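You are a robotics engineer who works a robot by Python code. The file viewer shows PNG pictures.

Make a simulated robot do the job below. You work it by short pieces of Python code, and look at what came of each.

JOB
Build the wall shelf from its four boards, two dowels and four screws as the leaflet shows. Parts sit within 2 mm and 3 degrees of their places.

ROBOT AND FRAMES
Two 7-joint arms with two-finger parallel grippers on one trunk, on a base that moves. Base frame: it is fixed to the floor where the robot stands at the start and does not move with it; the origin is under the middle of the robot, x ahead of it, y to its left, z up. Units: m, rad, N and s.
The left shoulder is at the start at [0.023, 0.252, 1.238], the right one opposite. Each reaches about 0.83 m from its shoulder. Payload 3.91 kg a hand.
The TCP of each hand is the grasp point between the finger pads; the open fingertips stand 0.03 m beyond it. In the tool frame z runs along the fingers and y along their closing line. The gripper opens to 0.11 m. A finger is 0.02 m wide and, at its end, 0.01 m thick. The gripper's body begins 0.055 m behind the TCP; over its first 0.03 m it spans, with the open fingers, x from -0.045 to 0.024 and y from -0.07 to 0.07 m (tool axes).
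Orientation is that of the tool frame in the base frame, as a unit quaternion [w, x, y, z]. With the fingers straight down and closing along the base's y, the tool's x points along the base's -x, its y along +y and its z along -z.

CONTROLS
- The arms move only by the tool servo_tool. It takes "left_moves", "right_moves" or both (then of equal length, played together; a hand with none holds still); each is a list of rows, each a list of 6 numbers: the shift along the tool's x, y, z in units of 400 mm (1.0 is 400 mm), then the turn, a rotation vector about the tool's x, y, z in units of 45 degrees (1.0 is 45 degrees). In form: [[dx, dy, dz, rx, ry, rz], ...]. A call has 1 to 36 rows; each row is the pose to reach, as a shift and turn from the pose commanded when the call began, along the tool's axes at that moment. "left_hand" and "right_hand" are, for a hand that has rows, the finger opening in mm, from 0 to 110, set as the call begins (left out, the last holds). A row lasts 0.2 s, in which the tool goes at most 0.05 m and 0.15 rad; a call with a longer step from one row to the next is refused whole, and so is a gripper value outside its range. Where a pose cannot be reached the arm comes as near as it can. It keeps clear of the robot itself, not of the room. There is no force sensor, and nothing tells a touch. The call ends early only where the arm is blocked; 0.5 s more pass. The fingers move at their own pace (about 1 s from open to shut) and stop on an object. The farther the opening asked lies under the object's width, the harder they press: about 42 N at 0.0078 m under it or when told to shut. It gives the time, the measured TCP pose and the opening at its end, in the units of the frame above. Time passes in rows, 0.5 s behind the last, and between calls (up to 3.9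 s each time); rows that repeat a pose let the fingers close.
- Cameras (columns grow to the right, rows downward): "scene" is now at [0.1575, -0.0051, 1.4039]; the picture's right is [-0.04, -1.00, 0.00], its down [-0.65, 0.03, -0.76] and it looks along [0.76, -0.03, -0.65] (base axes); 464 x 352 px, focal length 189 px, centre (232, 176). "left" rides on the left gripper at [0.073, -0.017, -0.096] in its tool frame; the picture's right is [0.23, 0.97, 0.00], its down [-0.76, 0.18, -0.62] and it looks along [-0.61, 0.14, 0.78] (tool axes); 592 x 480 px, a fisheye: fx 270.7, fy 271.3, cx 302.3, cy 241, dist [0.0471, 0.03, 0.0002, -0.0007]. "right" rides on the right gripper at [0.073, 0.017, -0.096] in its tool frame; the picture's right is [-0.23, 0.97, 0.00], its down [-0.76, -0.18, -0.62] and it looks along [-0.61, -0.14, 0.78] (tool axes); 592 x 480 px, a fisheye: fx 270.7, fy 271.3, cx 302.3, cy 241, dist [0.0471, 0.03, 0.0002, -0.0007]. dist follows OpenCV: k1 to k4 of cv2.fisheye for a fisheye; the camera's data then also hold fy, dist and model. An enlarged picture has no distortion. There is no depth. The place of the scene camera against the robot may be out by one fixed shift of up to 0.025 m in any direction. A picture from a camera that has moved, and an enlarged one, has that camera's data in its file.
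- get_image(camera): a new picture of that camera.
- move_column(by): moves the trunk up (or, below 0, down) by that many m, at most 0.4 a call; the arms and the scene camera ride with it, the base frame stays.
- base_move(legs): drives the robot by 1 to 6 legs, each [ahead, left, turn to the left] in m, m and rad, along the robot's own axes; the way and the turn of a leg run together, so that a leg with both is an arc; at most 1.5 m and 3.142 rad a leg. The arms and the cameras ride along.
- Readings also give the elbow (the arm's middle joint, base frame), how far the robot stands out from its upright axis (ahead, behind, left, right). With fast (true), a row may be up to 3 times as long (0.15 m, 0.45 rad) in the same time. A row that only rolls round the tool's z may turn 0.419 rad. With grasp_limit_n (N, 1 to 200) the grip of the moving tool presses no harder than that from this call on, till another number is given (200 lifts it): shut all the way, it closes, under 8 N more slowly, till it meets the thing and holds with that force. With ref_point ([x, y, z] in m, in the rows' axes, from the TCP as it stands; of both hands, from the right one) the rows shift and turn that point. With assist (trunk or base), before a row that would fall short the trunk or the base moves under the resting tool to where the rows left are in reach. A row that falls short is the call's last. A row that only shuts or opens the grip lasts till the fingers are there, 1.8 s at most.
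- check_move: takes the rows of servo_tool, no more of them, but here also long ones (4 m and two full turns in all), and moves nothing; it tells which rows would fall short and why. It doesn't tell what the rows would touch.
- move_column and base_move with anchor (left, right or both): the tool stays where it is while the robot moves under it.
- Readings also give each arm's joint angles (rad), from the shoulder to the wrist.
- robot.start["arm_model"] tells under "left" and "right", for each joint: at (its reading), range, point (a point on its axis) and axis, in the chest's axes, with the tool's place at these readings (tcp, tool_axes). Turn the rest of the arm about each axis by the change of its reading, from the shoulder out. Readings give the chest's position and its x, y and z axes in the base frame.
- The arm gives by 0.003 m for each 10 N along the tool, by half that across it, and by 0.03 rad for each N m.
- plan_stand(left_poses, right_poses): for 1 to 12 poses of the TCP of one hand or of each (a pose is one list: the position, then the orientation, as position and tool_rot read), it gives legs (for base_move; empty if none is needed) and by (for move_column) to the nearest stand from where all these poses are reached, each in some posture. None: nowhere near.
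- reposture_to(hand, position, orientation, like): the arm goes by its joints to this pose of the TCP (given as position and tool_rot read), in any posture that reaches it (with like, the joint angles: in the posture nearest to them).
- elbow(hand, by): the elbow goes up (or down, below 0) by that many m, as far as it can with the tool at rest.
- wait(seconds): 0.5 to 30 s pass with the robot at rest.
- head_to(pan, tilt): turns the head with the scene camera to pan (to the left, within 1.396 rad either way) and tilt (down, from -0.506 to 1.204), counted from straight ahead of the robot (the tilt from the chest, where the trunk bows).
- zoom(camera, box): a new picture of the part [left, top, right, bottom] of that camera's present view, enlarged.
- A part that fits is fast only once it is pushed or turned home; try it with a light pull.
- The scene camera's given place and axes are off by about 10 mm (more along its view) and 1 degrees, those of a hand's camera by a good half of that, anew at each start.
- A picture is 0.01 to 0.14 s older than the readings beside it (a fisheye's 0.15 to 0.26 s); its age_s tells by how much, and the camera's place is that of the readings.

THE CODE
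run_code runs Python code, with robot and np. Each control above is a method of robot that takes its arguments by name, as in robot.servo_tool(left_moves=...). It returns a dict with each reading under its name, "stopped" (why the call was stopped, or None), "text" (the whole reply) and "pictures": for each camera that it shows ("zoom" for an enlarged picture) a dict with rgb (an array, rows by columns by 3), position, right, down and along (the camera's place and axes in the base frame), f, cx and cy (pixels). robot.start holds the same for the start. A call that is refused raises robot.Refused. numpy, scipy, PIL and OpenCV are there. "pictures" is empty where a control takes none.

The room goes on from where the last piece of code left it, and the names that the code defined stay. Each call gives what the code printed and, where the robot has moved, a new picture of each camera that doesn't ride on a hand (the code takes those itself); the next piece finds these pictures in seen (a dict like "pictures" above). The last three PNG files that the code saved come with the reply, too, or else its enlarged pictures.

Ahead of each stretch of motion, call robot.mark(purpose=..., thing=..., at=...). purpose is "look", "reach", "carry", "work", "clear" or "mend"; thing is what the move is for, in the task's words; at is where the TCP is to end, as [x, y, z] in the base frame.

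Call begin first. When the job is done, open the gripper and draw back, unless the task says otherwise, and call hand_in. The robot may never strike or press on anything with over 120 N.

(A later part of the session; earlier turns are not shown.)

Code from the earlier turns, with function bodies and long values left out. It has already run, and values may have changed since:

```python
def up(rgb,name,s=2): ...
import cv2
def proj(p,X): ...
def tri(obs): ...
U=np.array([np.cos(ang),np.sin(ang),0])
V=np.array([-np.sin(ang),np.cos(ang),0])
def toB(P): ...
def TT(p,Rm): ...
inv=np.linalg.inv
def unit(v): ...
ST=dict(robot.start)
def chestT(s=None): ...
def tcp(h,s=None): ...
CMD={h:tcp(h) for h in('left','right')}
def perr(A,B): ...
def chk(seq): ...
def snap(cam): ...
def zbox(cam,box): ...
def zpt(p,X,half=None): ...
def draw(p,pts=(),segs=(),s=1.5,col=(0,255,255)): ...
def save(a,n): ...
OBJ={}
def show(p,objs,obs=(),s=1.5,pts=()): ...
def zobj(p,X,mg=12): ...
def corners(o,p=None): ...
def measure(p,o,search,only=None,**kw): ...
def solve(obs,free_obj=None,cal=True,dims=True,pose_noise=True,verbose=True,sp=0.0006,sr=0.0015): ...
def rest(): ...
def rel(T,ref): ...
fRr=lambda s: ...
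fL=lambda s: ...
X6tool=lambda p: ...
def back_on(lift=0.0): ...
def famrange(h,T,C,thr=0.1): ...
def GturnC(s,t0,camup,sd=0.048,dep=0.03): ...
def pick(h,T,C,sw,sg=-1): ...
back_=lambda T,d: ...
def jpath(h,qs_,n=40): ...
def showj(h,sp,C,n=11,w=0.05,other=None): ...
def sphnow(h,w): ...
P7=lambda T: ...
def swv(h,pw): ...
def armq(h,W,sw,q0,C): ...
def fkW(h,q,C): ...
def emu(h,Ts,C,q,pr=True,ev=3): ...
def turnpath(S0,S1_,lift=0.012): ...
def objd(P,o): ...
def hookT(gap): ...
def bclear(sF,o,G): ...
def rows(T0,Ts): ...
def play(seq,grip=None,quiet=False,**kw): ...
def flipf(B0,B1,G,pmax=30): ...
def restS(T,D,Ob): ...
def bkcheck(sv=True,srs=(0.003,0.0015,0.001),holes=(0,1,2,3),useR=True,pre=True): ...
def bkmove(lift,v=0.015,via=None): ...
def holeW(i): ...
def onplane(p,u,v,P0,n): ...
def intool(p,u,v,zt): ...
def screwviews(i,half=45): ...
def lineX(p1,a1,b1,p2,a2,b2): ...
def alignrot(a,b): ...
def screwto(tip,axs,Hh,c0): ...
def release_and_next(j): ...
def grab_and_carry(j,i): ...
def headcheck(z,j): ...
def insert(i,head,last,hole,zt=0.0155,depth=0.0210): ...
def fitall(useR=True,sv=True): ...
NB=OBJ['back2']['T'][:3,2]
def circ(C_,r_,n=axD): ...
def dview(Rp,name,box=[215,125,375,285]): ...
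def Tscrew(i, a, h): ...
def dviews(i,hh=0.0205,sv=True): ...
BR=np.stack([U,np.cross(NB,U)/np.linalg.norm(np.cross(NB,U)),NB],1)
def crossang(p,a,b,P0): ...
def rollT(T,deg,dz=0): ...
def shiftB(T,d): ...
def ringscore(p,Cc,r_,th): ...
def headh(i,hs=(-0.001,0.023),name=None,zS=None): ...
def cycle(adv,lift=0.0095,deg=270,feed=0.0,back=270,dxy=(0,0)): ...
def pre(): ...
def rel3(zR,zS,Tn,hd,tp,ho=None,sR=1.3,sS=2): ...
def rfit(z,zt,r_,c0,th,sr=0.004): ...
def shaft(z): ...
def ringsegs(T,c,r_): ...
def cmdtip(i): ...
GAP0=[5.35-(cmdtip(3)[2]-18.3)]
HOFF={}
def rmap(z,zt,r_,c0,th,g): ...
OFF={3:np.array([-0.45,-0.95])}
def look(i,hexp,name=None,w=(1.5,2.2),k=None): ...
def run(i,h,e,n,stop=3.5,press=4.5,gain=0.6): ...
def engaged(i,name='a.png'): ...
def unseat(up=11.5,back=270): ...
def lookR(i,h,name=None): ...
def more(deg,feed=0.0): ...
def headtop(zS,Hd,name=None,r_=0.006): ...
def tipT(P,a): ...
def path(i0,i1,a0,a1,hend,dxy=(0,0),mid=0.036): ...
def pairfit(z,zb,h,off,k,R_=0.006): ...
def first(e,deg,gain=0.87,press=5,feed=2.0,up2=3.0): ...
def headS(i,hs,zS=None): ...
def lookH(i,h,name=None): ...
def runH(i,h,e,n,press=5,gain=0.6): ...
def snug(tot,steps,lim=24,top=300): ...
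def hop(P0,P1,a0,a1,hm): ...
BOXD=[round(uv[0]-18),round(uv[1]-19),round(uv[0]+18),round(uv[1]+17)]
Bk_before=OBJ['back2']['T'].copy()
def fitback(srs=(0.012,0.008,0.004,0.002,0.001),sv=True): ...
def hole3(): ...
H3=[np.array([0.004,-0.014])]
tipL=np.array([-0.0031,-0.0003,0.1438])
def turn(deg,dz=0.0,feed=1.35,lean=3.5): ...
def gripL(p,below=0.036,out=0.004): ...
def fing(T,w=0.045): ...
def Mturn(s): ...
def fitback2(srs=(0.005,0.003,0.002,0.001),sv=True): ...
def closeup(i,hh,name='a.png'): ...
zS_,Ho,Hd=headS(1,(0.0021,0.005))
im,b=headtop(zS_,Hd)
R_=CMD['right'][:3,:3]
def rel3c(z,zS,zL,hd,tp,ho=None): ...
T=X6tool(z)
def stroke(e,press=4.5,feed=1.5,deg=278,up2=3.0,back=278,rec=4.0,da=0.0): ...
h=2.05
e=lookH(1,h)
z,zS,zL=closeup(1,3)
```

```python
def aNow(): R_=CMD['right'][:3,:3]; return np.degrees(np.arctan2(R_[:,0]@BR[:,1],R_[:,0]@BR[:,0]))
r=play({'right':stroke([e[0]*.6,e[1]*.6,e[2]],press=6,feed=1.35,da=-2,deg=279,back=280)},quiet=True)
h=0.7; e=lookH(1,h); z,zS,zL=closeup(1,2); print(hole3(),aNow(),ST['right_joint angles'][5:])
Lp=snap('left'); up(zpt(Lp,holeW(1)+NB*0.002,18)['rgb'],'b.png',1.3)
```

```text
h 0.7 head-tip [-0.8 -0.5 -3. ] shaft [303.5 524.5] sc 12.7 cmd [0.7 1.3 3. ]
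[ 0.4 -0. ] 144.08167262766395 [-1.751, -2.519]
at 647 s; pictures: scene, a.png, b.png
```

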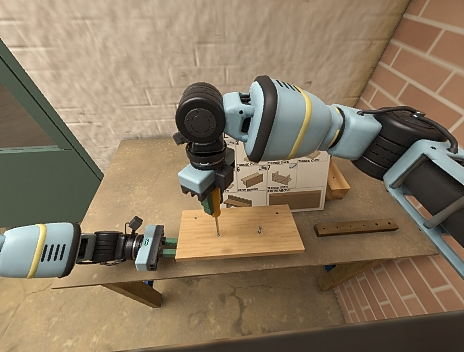

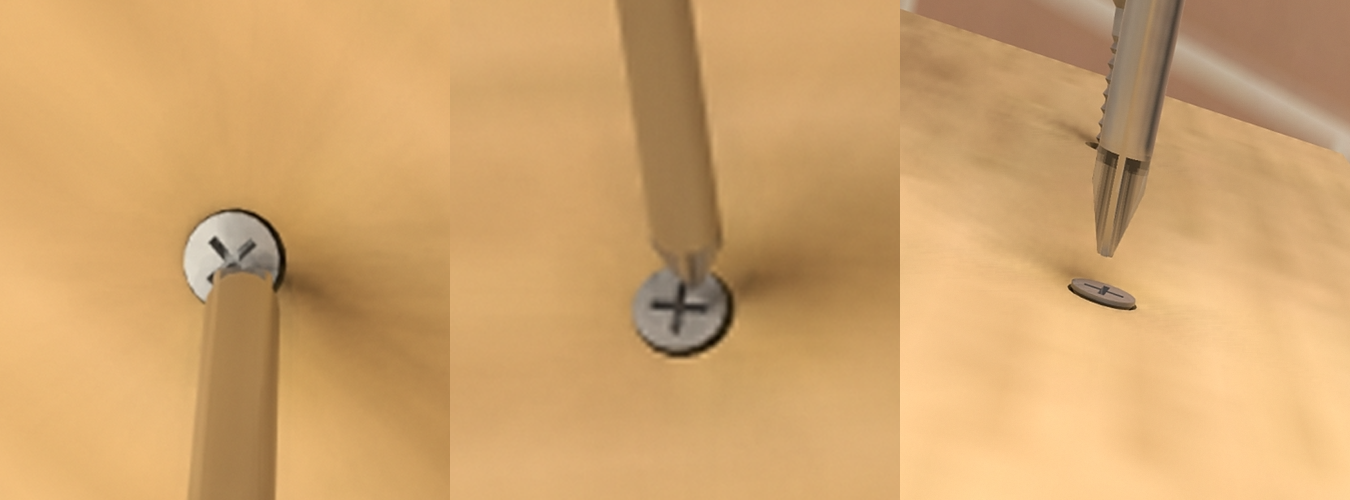

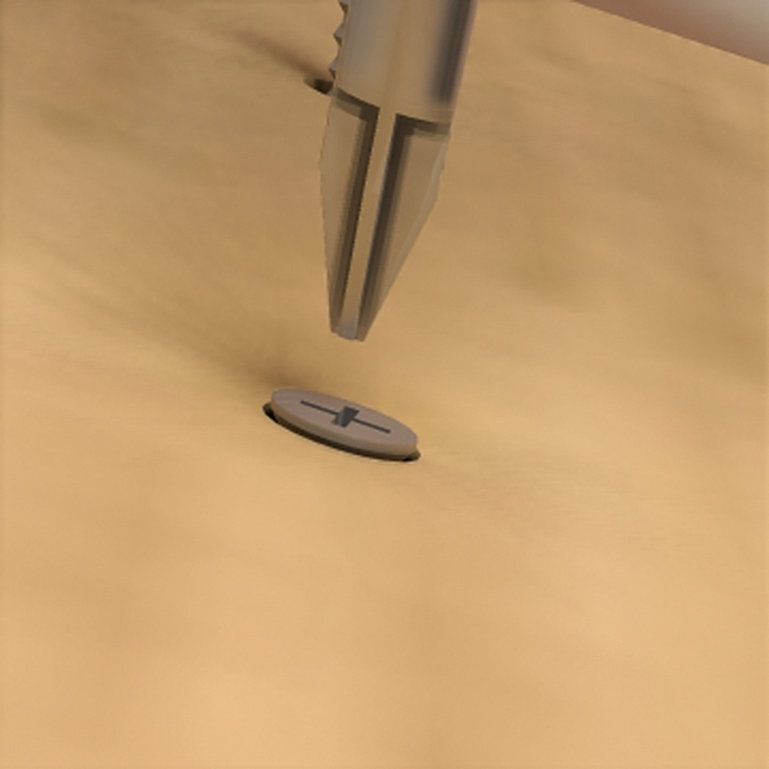

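```python
Lp=snap('left'); ims=[]
for i in(0,1,3):
    zz=zpt(Lp,holeW(i),{0:24,1:18,3:18}[i]); u,v=proj(zz,holeW(i)).astype(int); w=[120,90,50][(0,1,3).index(i)]
    ims.append(cv2.resize(zz['rgb'][max(0,v-w):v+w,u-w:u+w],(520,520),interpolation=cv2.INTER_CUBIC))
save(np.hstack(ims),'a.png')
```

```text
at 647 s; pictures: a.png
```

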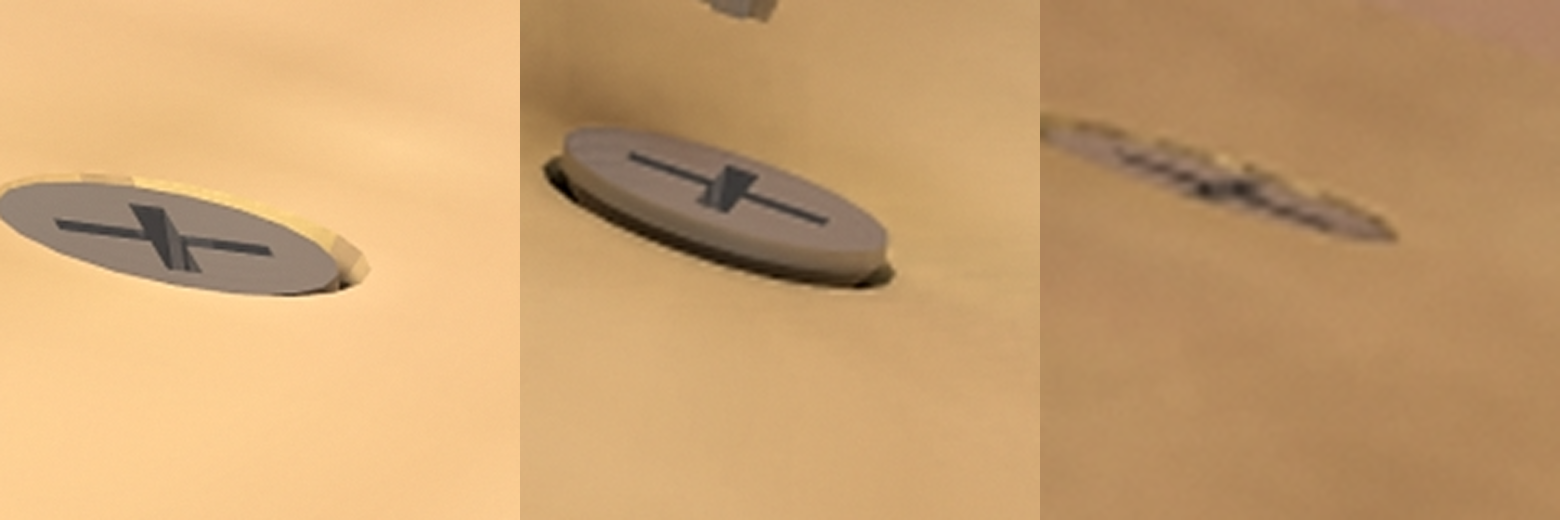

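```python
r=play({'right':stroke([e[0]*.6,e[1]*.6,e[2]],press=6,feed=0.85,deg=175,back=None)},quiet=True); engaged(1,'b.png'); tot=175
def side(i,w=90):
    zz=zpt(snap('left'),holeW(i),18); u,v=proj(zz,holeW(i)).astype(int); return cv2.resize(zz['rgb'][max(0,v-w):v+w,u-w:u+w],(400,400),interpolation=cv2.INTER_CUBIC)
ims=[side(1)]
def snug2(i,tot,steps,lim=22.5,w=90):
    p0=None; s0=shaft(zbox('right',BOXD))
    for d_ in steps:
        r,p_,tw=more(d_,d_*0.004); tot+=d_; sh_=shaft(zbox('right',BOXD)); ims.append(side(i,w)); print(tot,'press %.1f twist %.1f'%(p_,tw),ST['right_joint angles'][6],ST['right_width'],sh_[0],sh_[2])
        if r['stopped'] or tw>lim or tw<11 or sh_[2]-s0[2]>3.5: break
    return tot
tot=snug2(1,tot,[12,10,10]); save(np.hstack(ims),'a.png')
```

```text
press 6.2 twist 10.7 q7 0.531 w 0.027 left [ -0.4  -0.7   0.5   0.5  -1.7 -13.2] cmd [  0.4   1.  -10.9] shaft (np.float64(300.5), np.float64(-0.06), np.float64(517.5))
187 press 4.7 twist 1.7 0.75 0.0269 287.5 534.5
at 650 s; pictures: scene, b.png, a.png
```

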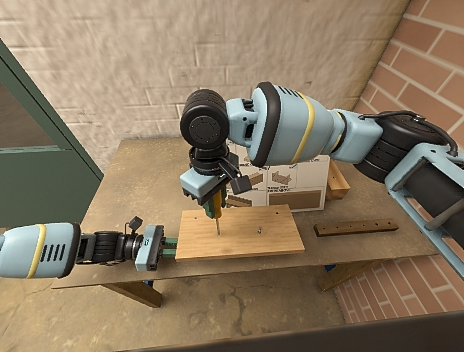

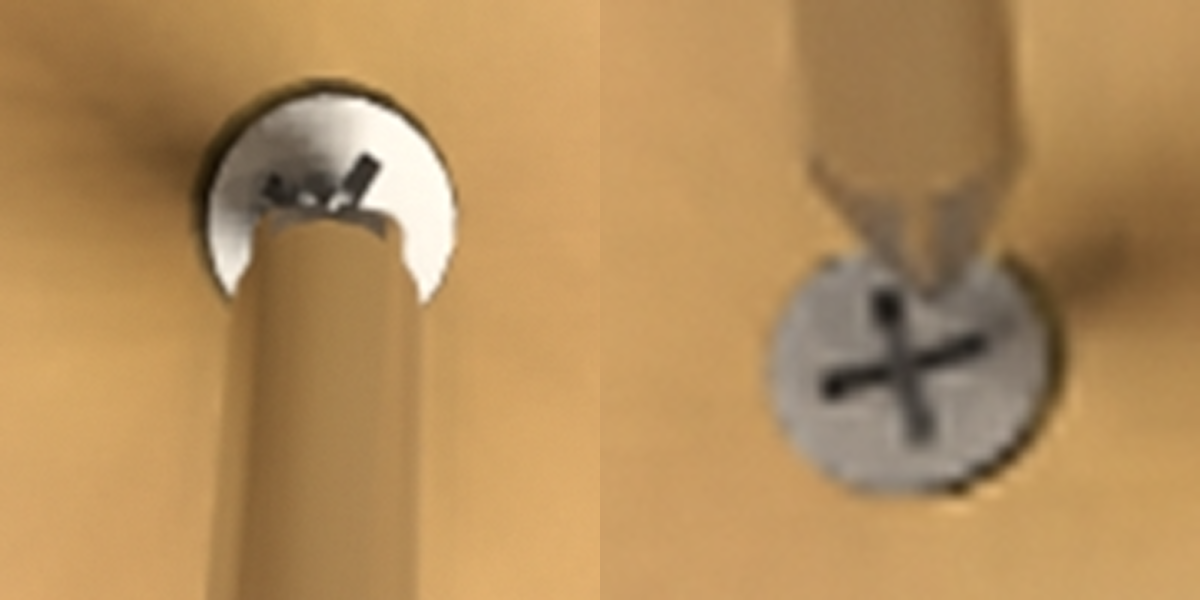

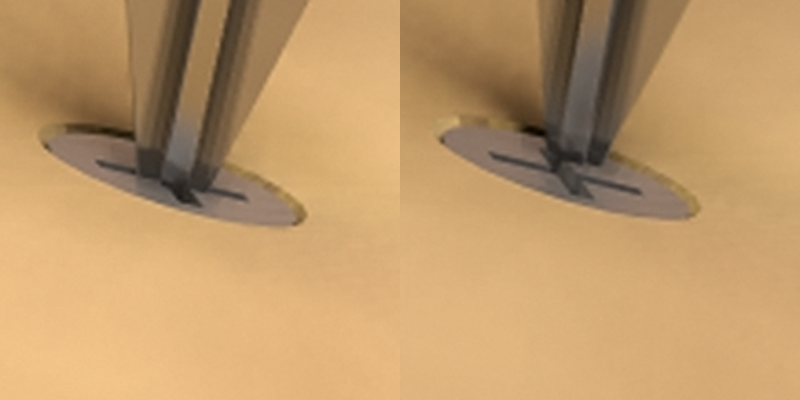

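```python
tipL=np.array([-0.0036,-0.0012,0.141]); Tt=TT(tipL,np.eye(3)); a0=aNow(); print(a0,cmdtip(1))
zS,Ho,Hd=headS(2,(0.017,0.025)); im,b=headtop(zS,Hd); print(HOFF[2]*1000,((Hd-Ho)@BR*1000).round(1),b)
a1=(b[1]-30+2)%90; a1=a1 if a1>52 else a1+90; print(a1)
P0=(CMD['right']@np.r_[tipL,1])[:3]; P1=holeW(2)+BR@[Hd@BR[:,0]-holeW(2)@BR[:,0],0.0005,0.029]
R_=CMD['right'][:3,:3]; a0w=np.degrees(np.arctan2(*(lambda x:(x@V,x@U))(R_[:,0]-NB*0)))
# the same angle in tipT's terms
from scipy.optimize import brentq
a0t=brentq(lambda a:rel(tipT(P0,a),CMD['right'])[5] if abs(rel(tipT(P0,a),CMD['right'])[5])>0 else 0,a0-10,a0+10); print(a0t,rel(tipT(P0,a0t),CMD['right']))
sq=hop(P0,P1,a0t,a1,0.003); print(len(sq)); chk({'right':sq}); out=emu('right',sq,chestT(),ST['right_joint angles'],ev=6)
print([tuple((((T@np.r_[tipL,1])[:3]-holeW(2))@BR*1000).round().tolist()) for T in sq[::2]]); up(zS['rgb'],'a.png',1.5)
```

```text
-42.91839442809536 [ 0.623   2.0438 -8.1299]
[0.4 0.2] [ 0.6  0.  21.7] (np.float64(-102.7518235202667), 72, np.int64(2), np.int64(4))
134
-43.13860442358625 [ 1.16 -1.14  0.03 -0.46 -0.47 -0.  ]
27
every row is in reach
0 e0.0000 [ 1.63  0.23 -1.4   1.79  1.58 -1.74  0.75] sw 78 elb [0.78 0.06 1.2 ] [0.17  0.244 0.329]
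6 e0.0000 [ 1.65  0.28 -1.35  1.82  1.62 -1.78 -0.03] sw 78 elb [0.8  0.06 1.21] [0.17  0.246 0.313]
12 e0.0000 [ 1.65  0.38 -1.31  1.88  1.64 -1.81 -0.83] sw 77 elb [0.83 0.05 1.21] [0.181 0.24  0.279]
18 e0.0000 [ 1.62  0.48 -1.28  1.95  1.64 -1.84 -1.65] sw 76 elb [0.86 0.04 1.2 ] [0.165 0.238 0.247]
24 e0.0000 [ 1.6   0.52 -1.25  1.97  1.64 -1.85 -2.44] sw 75 elb [0.88 0.03 1.2 ] [0.172 0.237 0.235]
26 e0.0000 [ 1.6   0.52 -1.25  1.97  1.63 -1.85 -2.44] sw 75 elb [0.88 0.03 1.2 ] [0.172 0.237 0.235]
[(-109.0, 3.0, -2.0), (-107.0, 3.0, 7.0), (-101.0, 3.0, 15.0), (-92.0, 3.0, 22.0), (-81.0, 2.0, 28.0), (-68.0, 2.0, 31.0), (-54.0, 2.0, 32.0), (-41.0, 1.0, 32.0), (-28.0, 1.0, 32.0), (-17.0, 1.0, 32.0), (-7.0, 1.0, 32.0), (-1.0, 1.0, 31.0), (1.0, 1.0, 29.0), (1.0, 1.0, 29.0)]
at 650 s; pictures: scene, a.png
```

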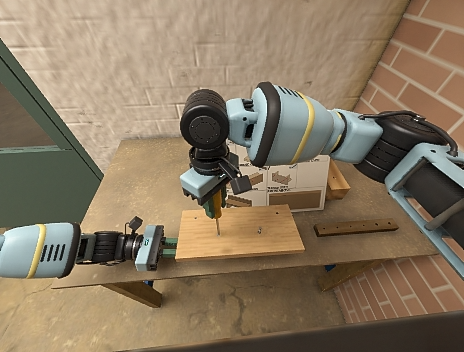

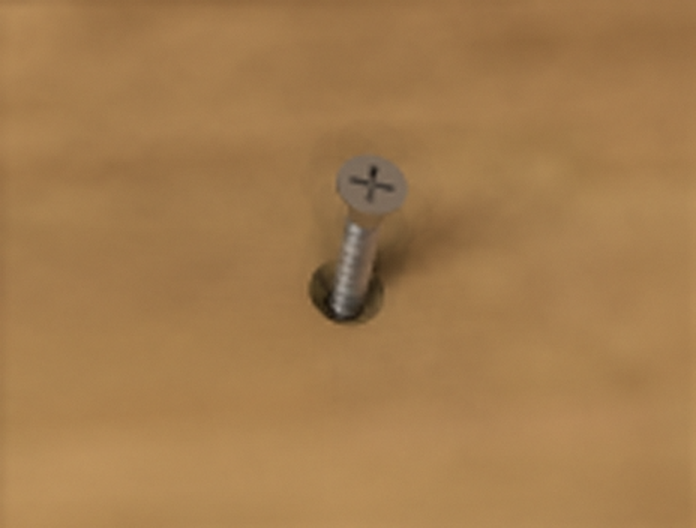

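```python
sq=[rollT(CMD['right'],0,-0.005)]+hop(P0+NB*0.003,P1,a0t,a1,0.003)
robot.mark(purpose='carry',thing='screwdriver to the right shelf screw',at=list(sq[-1][:3,3]))
r=play({'right':sq}); rest()
zR,zS,zL,Tn=dviews(2); z=zbox('right',BOXD); print(shaft(z))
```

```text
right B [0.5858 0.0785 1.0863] err [-1.   0.2  0.3 -3.1  4.2  2. ] w 0.0269 elb [0.884 0.035 1.218] q [1.677, 0.538, -1.351, 1.969, 1.682, -1.773, -2.454]
(np.float64(290.0), np.float64(-0.05), np.float64(533.5))
at 657 s; pictures: scene, a.png, b.png, c.png
```

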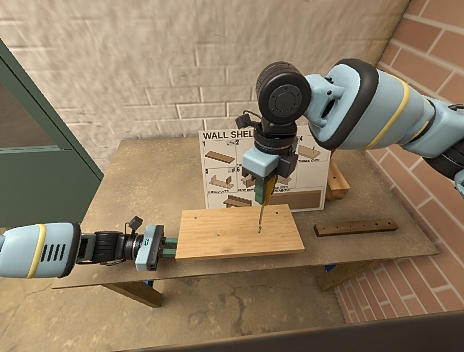

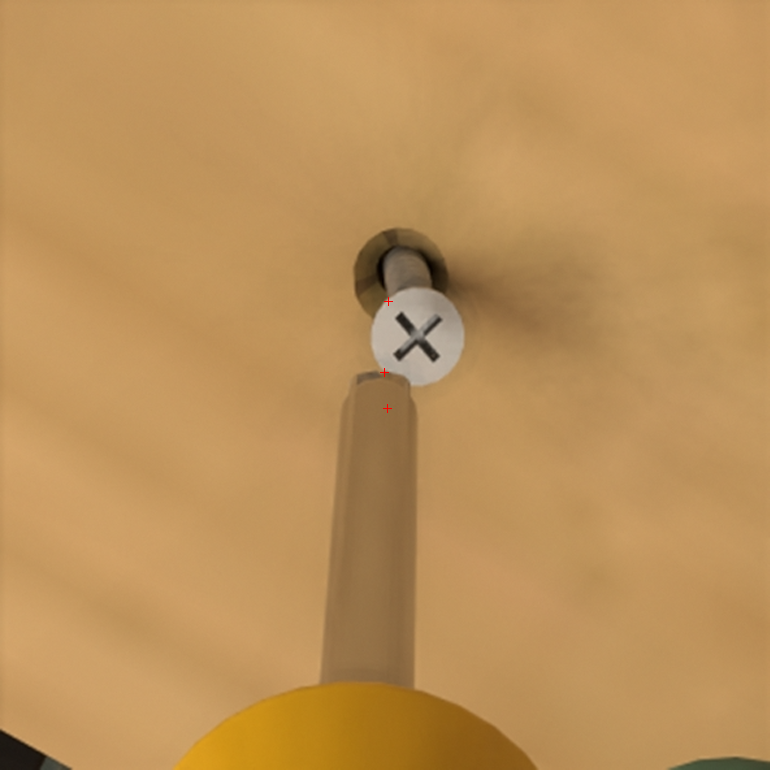

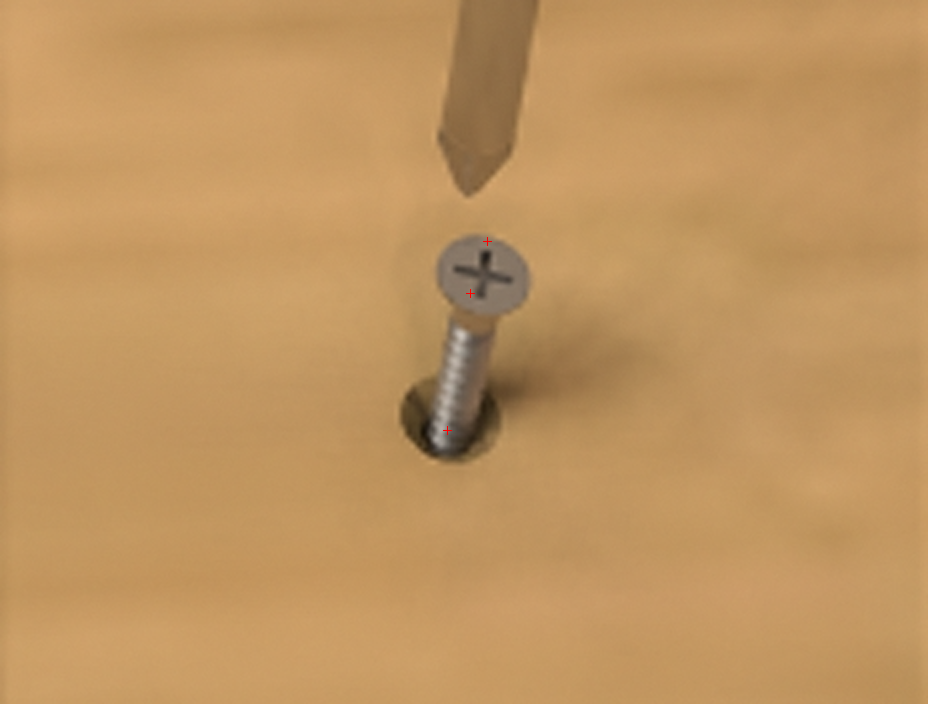

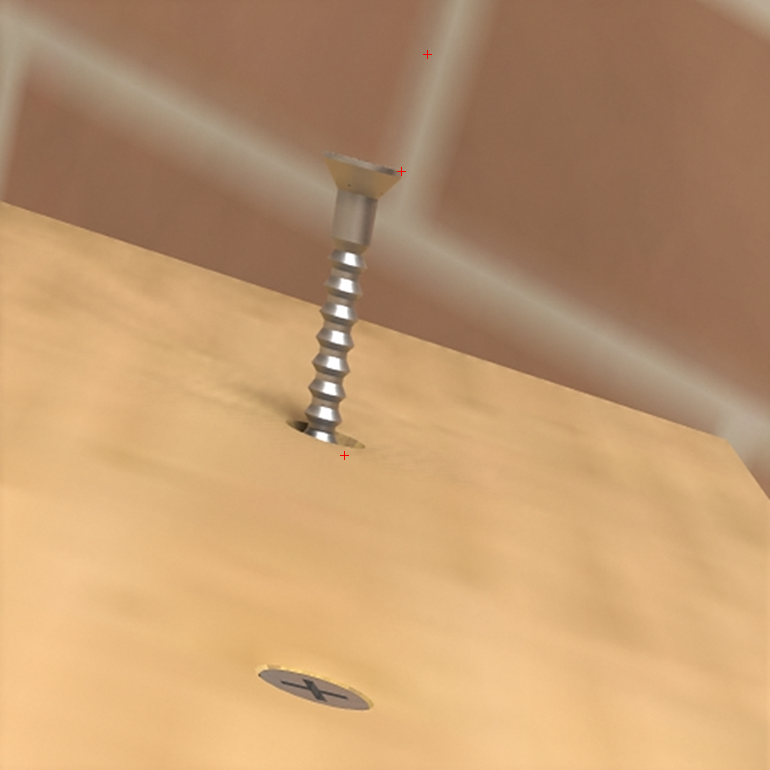

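```python
d=rel3(zR,zS,Tn,(418,336,483,275),(384,385,468,196),(401,277,451,418))
T=X6tool(z); print(cmdtip(2))
for tl in([-0.0020,-0.0020,0.1395],):
    tl=np.array(tl); save(draw(z,segs=ringsegs(T,tl-[0,0,0.007],0.003),pts=[(T@np.r_[tl,1])[:3]],s=1.3),'a.png')
Lp=snap('left'); save(draw(zpt(Lp,holeW(2)+NB*0.025,25),s=1.3),'b.png')
```

```text
tip-head [-2.5  -1.18 13.49] 0.0003 0.0001 tip in tool [ -0.9  -0.7 137.8]
head-hole [ 1.17  1.34 19.24] 0.0004
[ 1.   0.5 29. ]
at 657 s; pictures: a.png, b.png
```

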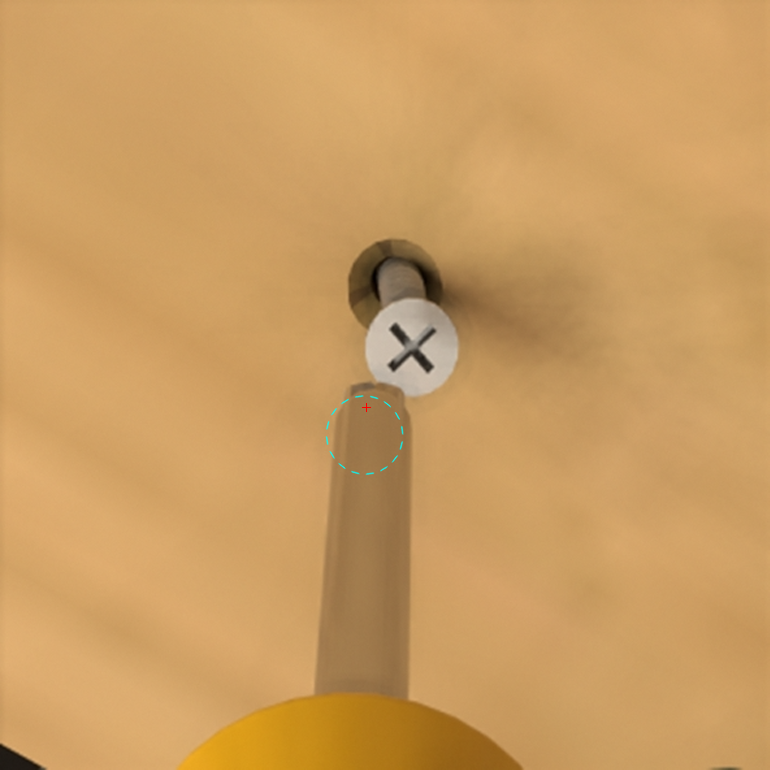

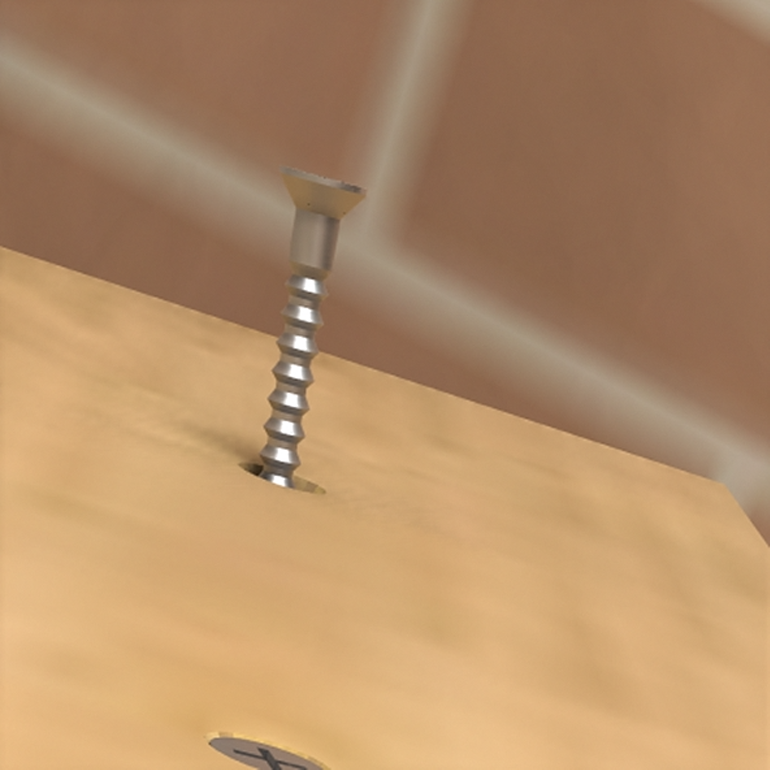

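```python
tipL=np.array([-0.0008,-0.00095,0.138]); Tt=TT(tipL,np.eye(3)); SH0=shaft(z)
GAP0[0]=13.4-(cmdtip(2)[2]-19.3); print(GAP0); OFF.pop(2,None); HOFF.pop(2,None)
OFF[2]=np.array([1.1,1.3]); h,e=look(2,19.3,'b.png',k=8)
if np.hypot(e[0]-2.5,e[1]-1.2)<0.8 and abs(e[2]+13.4)<1:
    robot.mark(purpose='work',thing='right screw in the shelf board',at=list(tipT(holeW(2)-NB*0.004,134)[:3,3]))
    T0=shiftB(CMD['right'],[e[0]*0.6,e[1]*0.6,0])
    r=play({'right':[rollT(T0,0,0.002)]+stroke([e[0]*0.85,e[1]*0.8,e[2]],press=4.5,feed=1.8,up2=3.2,deg=276,back=278)},quiet=True)
    OFF.pop(2,None); HOFF.pop(2,None); h,e=look(2,17.8,'a.png',w=(2.5,3)); print(hole3())
```

```text
[np.float64(0.6999999999999726)]
head [ 1.3  1.4 19.1] hS 21.3 head-tip [  2.5   1.2 -13.6] shaft [290.  533.5] sc 10.5 9.7 hole [0.4 1.1] q6 -1.77 cmd [-0.8  2.7 32. ]
head [-0.5 -0.4 18. ] hS 17.4 head-tip [-0.9 -1.7 -2.5] shaft [291.5 533.5] sc 11.2 9.2 hole [0.4 1.6] q6 -1.78 cmd [ 1.3  3.7 19.8]
[-0.2  2. ]
at 663 s; pictures: scene, b.png, a.png
```

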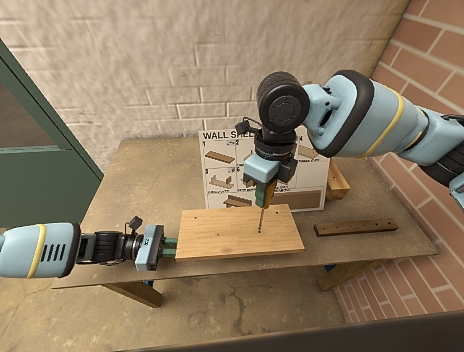

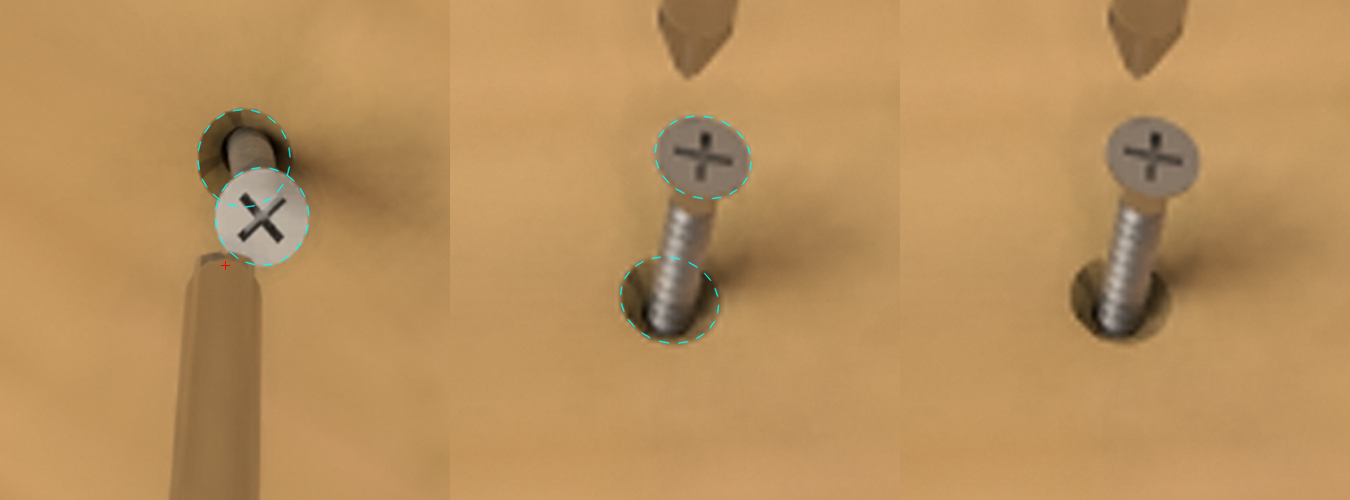

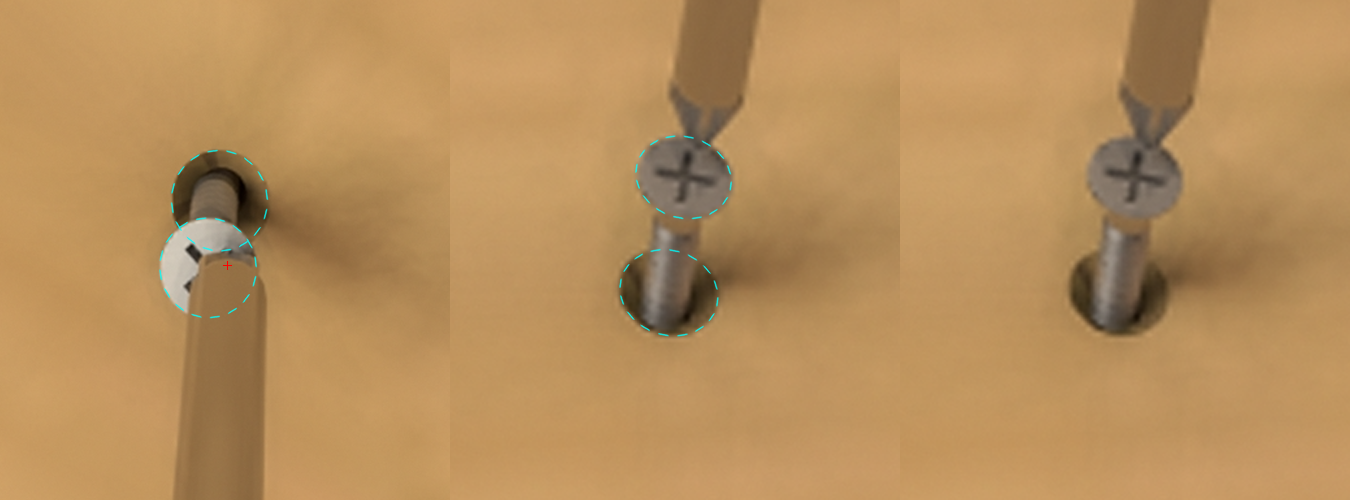

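```python
def look(i,hexp,name=None,w=(1.5,2.2),k=None):
    off=OFF.get(i,np.zeros(2)); bias=-1.45*off[1]; k=k or (4 if i in OFF else 15)
    zS,HoS,HdS=headS(i,((hexp-bias-w[0])/1000,(hexp-bias+w[1])/1000)); hS=(HdS-HoS)@NB*1000
    z=zbox('right',BOXD); T=X6tool(z); sh_=shaft(z); zb=tipL[2]*1000+cmdtip(i)[2]+GAP0[0]
    ho,hc,s2,s=pairfit(z,zb,hS+bias,off,k,R_=0.004)
    W=lambda x:(T@np.r_[x,1])[:3]; A=np.zeros((3,3)); b=np.zeros(3)
    for o,Ho,Hd in((np.array(zS['position']),HoS,HdS),(np.array(z['position']),W(ho),W(hc))):
        d=unit(Hd-o); M=np.eye(3)-np.outer(d,d); A+=M; b+=M@(Hd-Ho)
    hh=np.linalg.solve(A,b)@BR*1000; OFF[i]=hh[:2].copy() if i not in OFF else 0.8*off+0.2*hh[:2]
    tl=tipL+np.array([-0.23,0.97,0])*(sh_[0]-SH0[0])*0.000108+np.array([-0.97,-0.23,0])*(sh_[2]-SH0[2])*0.00008
    e=(T[:3,:3]@(hc-tl))@BR*1000; cr=headtop(zS,HdS)[1][1]; CR[0]=((aNow()+30-cr-2)+45)%90-45
    print('head',hh.round(1),'h %.1f'%(hS+bias),'head-tip',e.round(1),'shaft',np.round(sh_,2)[[0,2]],'sc %.1f %.1f'%(s,s2),'hole',((HoS-holeW(i))@BR*1000).round(1)[:2],'cross',cr,'da %.0f'%CR[0],'q67',ST['right_joint angles'][5:])
    if name:
        a=draw(z,segs=ringsegs(T,hc,0.0039)+ringsegs(T,ho,0.0041),pts=[W(tl)],s=1.3)[130:630,150:600]; segs=[]
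        for Cc,r_ in((HoS,0.0041),(HdS,0.0039)):
            c=[Cc+BR@[r_*np.cos(t),r_*np.sin(t),0] for t in np.linspace(0,2*np.pi,33)]; segs+=list(zip(c[:-1:2],c[1::2]))
        zL=zpt(snap('left'),holeW(i)+NB*hS/1500,22)
        save(np.hstack([a,draw(zS,segs=segs,s=2)[80:580,240:690],zL['rgb'][46:546,71:521]]),name if isinstance(name,str) else 'a.png')
    return hS+bias,e
CR=[0]
def run(i,h,e,n,stop=3.5,press=5,gain=0.65):
    for k in range(n):
        if h<stop: break
        if np.hypot(e[0],e[1])>2.6 or not -7<e[2]<-1 or abs(CR[0])>12: print('check: offset',e,CR); break
        r=play({'right':stroke([e[0]*gain,e[1]*gain,e[2]],press=press,feed=1.35,up2=2.6,da=float(np.clip(CR[0]*0.7,-6,6)))},quiet=True)
        if r['stopped']: break
        h0=h; h,e=look(i,h-1.35,True)
        if h0-h<0.8: print('little advance'); break
    return h,e
h,e=look(2,18.0); h,e=run(2,h,e,6); print(hole3())
```

```text
head [-0.4 -0.4 18. ] h 17.9 head-tip [-0.7 -1.7 -2.6] shaft [291.5 533.5] sc 11.2 9.2 hole [0.4 1.6] cross 72 da 2 q67 [-1.784, -2.491]
head [-0.5 -0.4 16.7] h 16.6 head-tip [-1.3 -0.5 -2.5] shaft [293.5 534.5] sc 11.7 9.0 hole [0.3 1.8] cross 68 da 5 q67 [-1.759, -2.456]
head [-0.4 -0.4 15.4] h 15.4 head-tip [-0.5  0.7 -2.5] shaft [293.  534.5] sc 11.6 8.9 hole [0.4 2. ] cross 68 da 1 q67 [-1.773, -2.4]
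head [-0.4 -0.4 14. ] h 14.0 head-tip [ 0.2 -0.1 -2.7] shaft [294.  534.5] sc 11.0 8.5 hole [0.4 2.5] cross 66 da 2 q67 [-1.744, -2.386]
head [-0.4 -0.4 12.7] h 12.5 head-tip [-0.2 -0.5 -2.7] shaft [294.5 534.5] sc 13.4 8.8 hole [0.3 2.4] cross 66 da 1 q67 [-1.759, -2.353]
head [-0.3 -0.4 11.1] h 11.0 head-tip [-0.3 -0.1 -2.8] shaft [294.  535.5] sc 12.7 8.7 hole [0.2 2.6] cross 64 da 2 q67 [-1.744, -2.347]
head [-0.3 -0.4  9.8] h 9.7 head-tip [ 0.4  0.8 -2.5] shaft [295.  535.5] sc 12.2 8.5 hole [0.3 2.4] cross 66 da -1 q67 [-1.752, -2.313]
[-0.6  3.2]
at 702 s; pictures: scene, a.png
```

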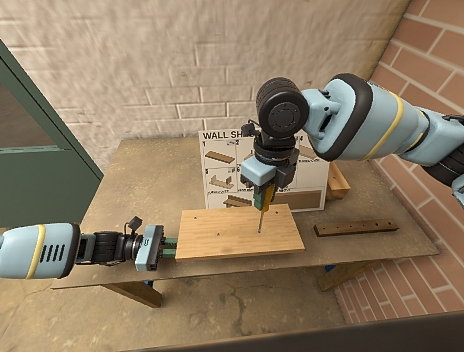

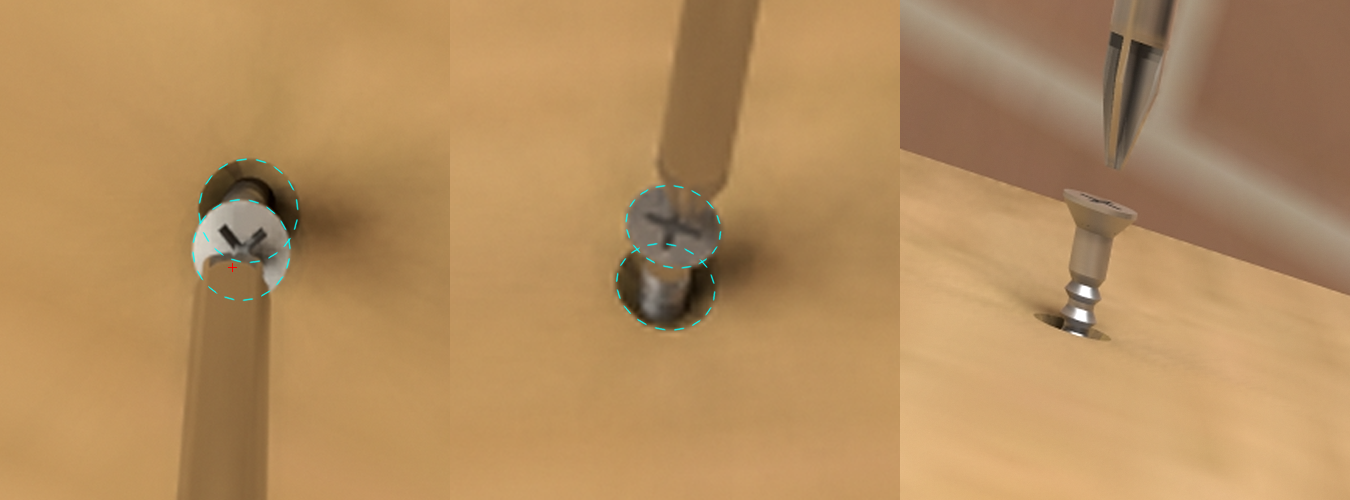

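```python
h,e=run(2,h,e,5,stop=3.8,press=6); print(hole3())
```

```text
head [-0.3 -0.4  8.2] h 8.2 head-tip [ 0.3  0.3 -2.8] shaft [294.  535.5] sc 13.1 8.7 hole [0.3 2.5] cross 64 da 2 q67 [-1.775, -2.335]
head [-0.3 -0.5  6.9] h 6.7 head-tip [-0.3  0.1 -2.7] shaft [294.  536.5] sc 14.0 8.7 hole [0.3 2.5] cross 64 da 0 q67 [-1.756, -2.313]
head [-0.3 -0.4  5.5] h 5.5 head-tip [-0.9  0.8 -2.5] shaft [294.  536.5] sc 13.9 8.3 hole [0.3 2.6] cross 64 da 0 q67 [-1.777, -2.306]
head [-0.4 -0.6  4.5] h 4.2 head-tip [ 0.5 -0.7 -2.5] shaft [294.  536.5] sc 13.3 9.7 hole [0.3 2.6] cross 62 da 2 q67 [-1.766, -2.306]
head [-0.3 -0.4  3. ] h 3.0 head-tip [-0.1 -0.3 -2.5] shaft [296.  535.5] sc 14.5 10.0 hole [0.3 2.5] cross 60 da 3 q67 [-1.751, -2.276]
[-0.6  3.2]
at 734 s; pictures: scene, a.png
```

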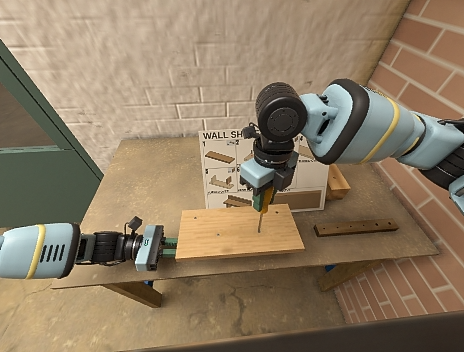

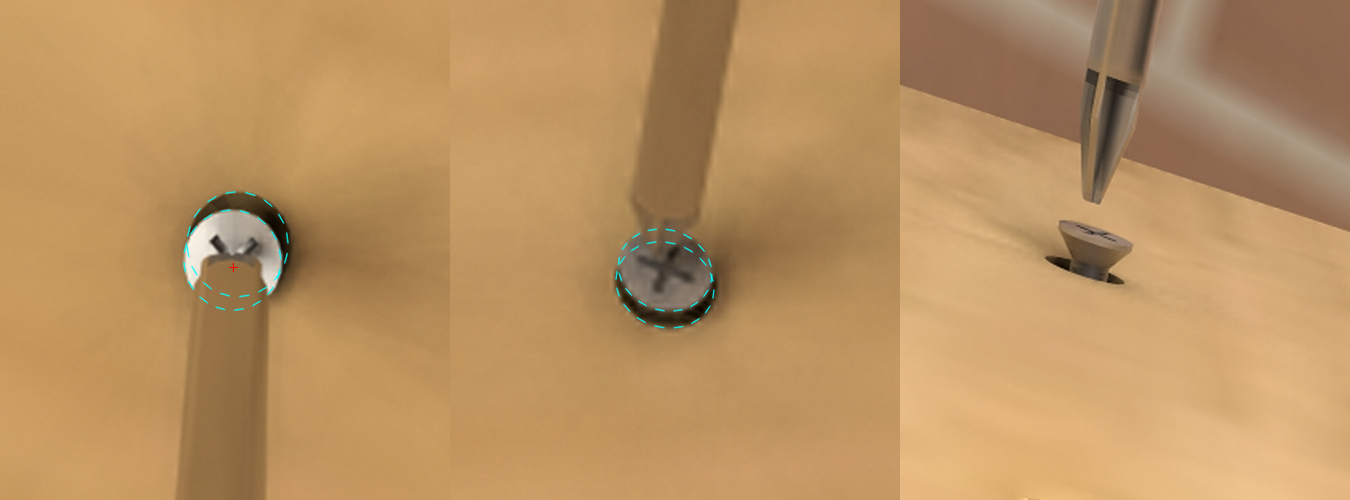

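```python
h=2.95
r=play({'right':stroke([e[0]*.65,e[1]*.65,e[2]],press=6,feed=1.35,up2=2.6,da=1.5)},quiet=True); h-=1.35; e=lookH(2,h); closeup(2,2,'b.png')
if np.hypot(e[0],e[1])<2:
    r=play({'right':stroke([e[0]*.65,e[1]*.65,e[2]],press=6.5,feed=1.35,up2=2.6,da=0,back=188)},quiet=True); h-=1.35; e=lookH(2,h); closeup(2,1,'a.png'); print(aNow())
save(side(2,70),'c.png')
```

```text
h 1.6 head-tip [-0.5 -0.1 -2.6] shaft [297.  536.5] sc 14.9 cmd [-0.5  2.8  3.5]
h 0.25 head-tip [-0.1  0.3 -2.6] shaft [296.  538.5] sc 16.6 cmd [-0.8  2.8  2.2]
33.1129567825549
at 745 s; pictures: scene, b.png, a.png, c.png
```

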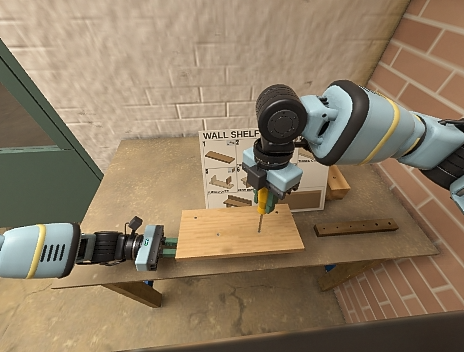

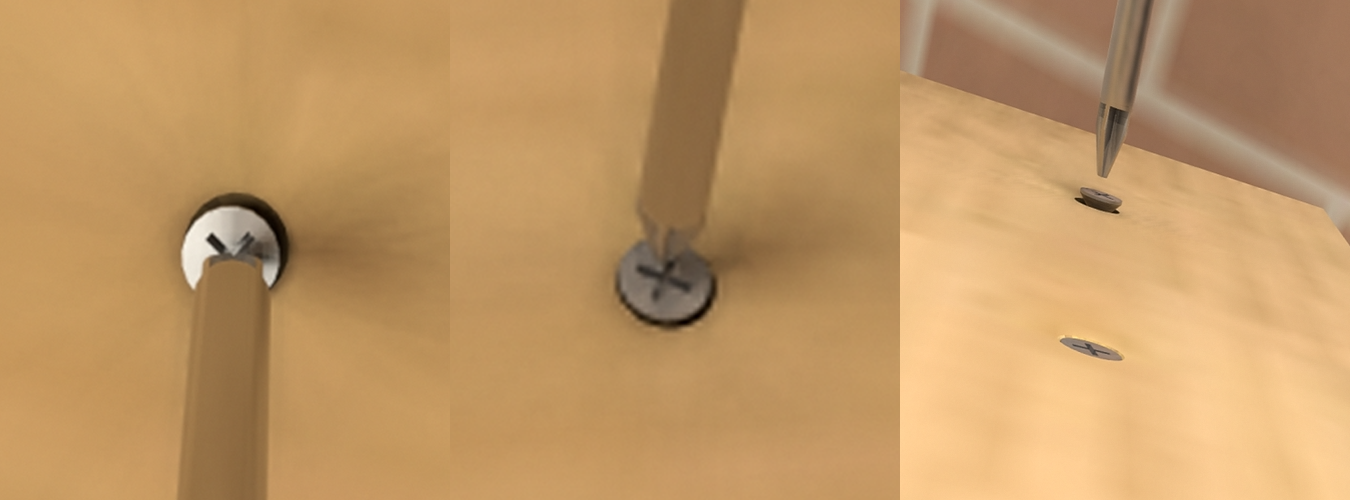

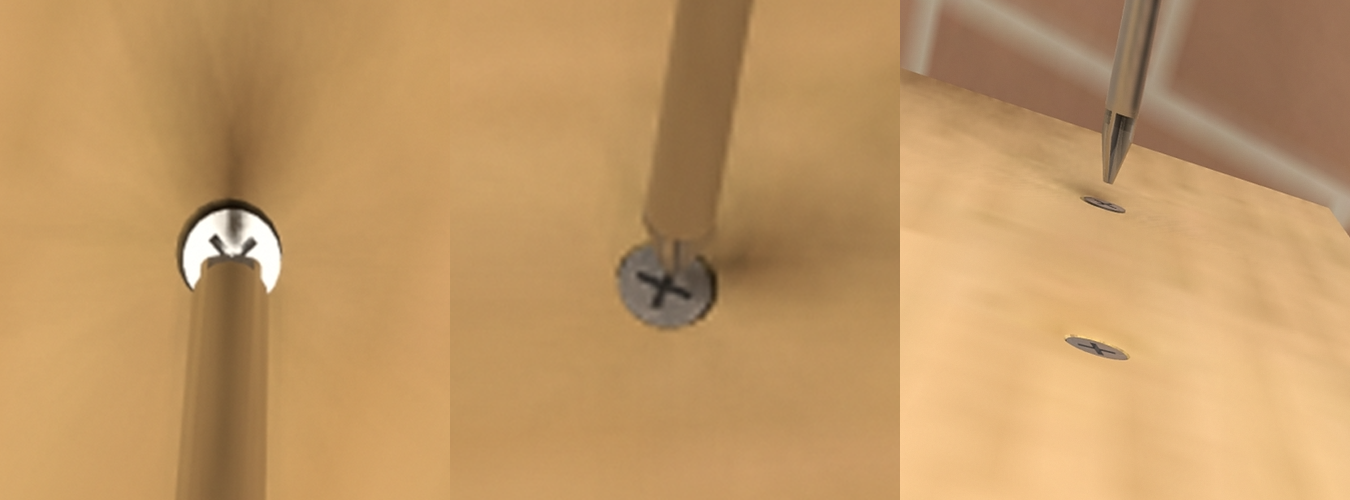

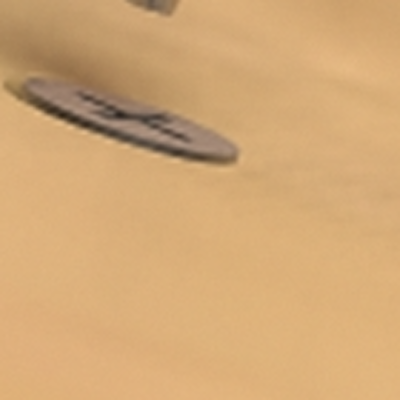

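```python
r=play({'right':stroke([e[0]*.6,e[1]*.6,e[2]],press=7.5,feed=0.25,deg=50,back=None)},quiet=True); engaged(2,'b.png'); tot=50
ims=[side(2,80)]
tot=snug2(2,tot,[10,8,8,8,8],lim=24,w=80); save(np.hstack(ims),'a.png'); engaged(2,'c.png')
```

```text
press 7.9 twist 14.5 q7 0.178 w 0.0269 left [-0.2 -0.3  0.6  4.5 -6.7 -6.4] cmd [ -0.9   2.9 -12.2] shaft (np.float64(288.5), np.float64(-0.04), np.float64(537.5))
60 press 7.9 twist 12.4 0.349 0.0269 295.5 537.5
68 press 7.9 twist 28.2 0.478 0.0269 295.5 536.5
press 7.9 twist 28.2 q7 0.478 w 0.0269 left [-0.2 -0.2  0.6  2.5 -4.7 -3.1] cmd [ -0.9   2.9 -12.3] shaft (np.float64(295.5), np.float64(-0.05), np.float64(536.5))
at 748 s; pictures: scene, b.png, a.png, c.png
```

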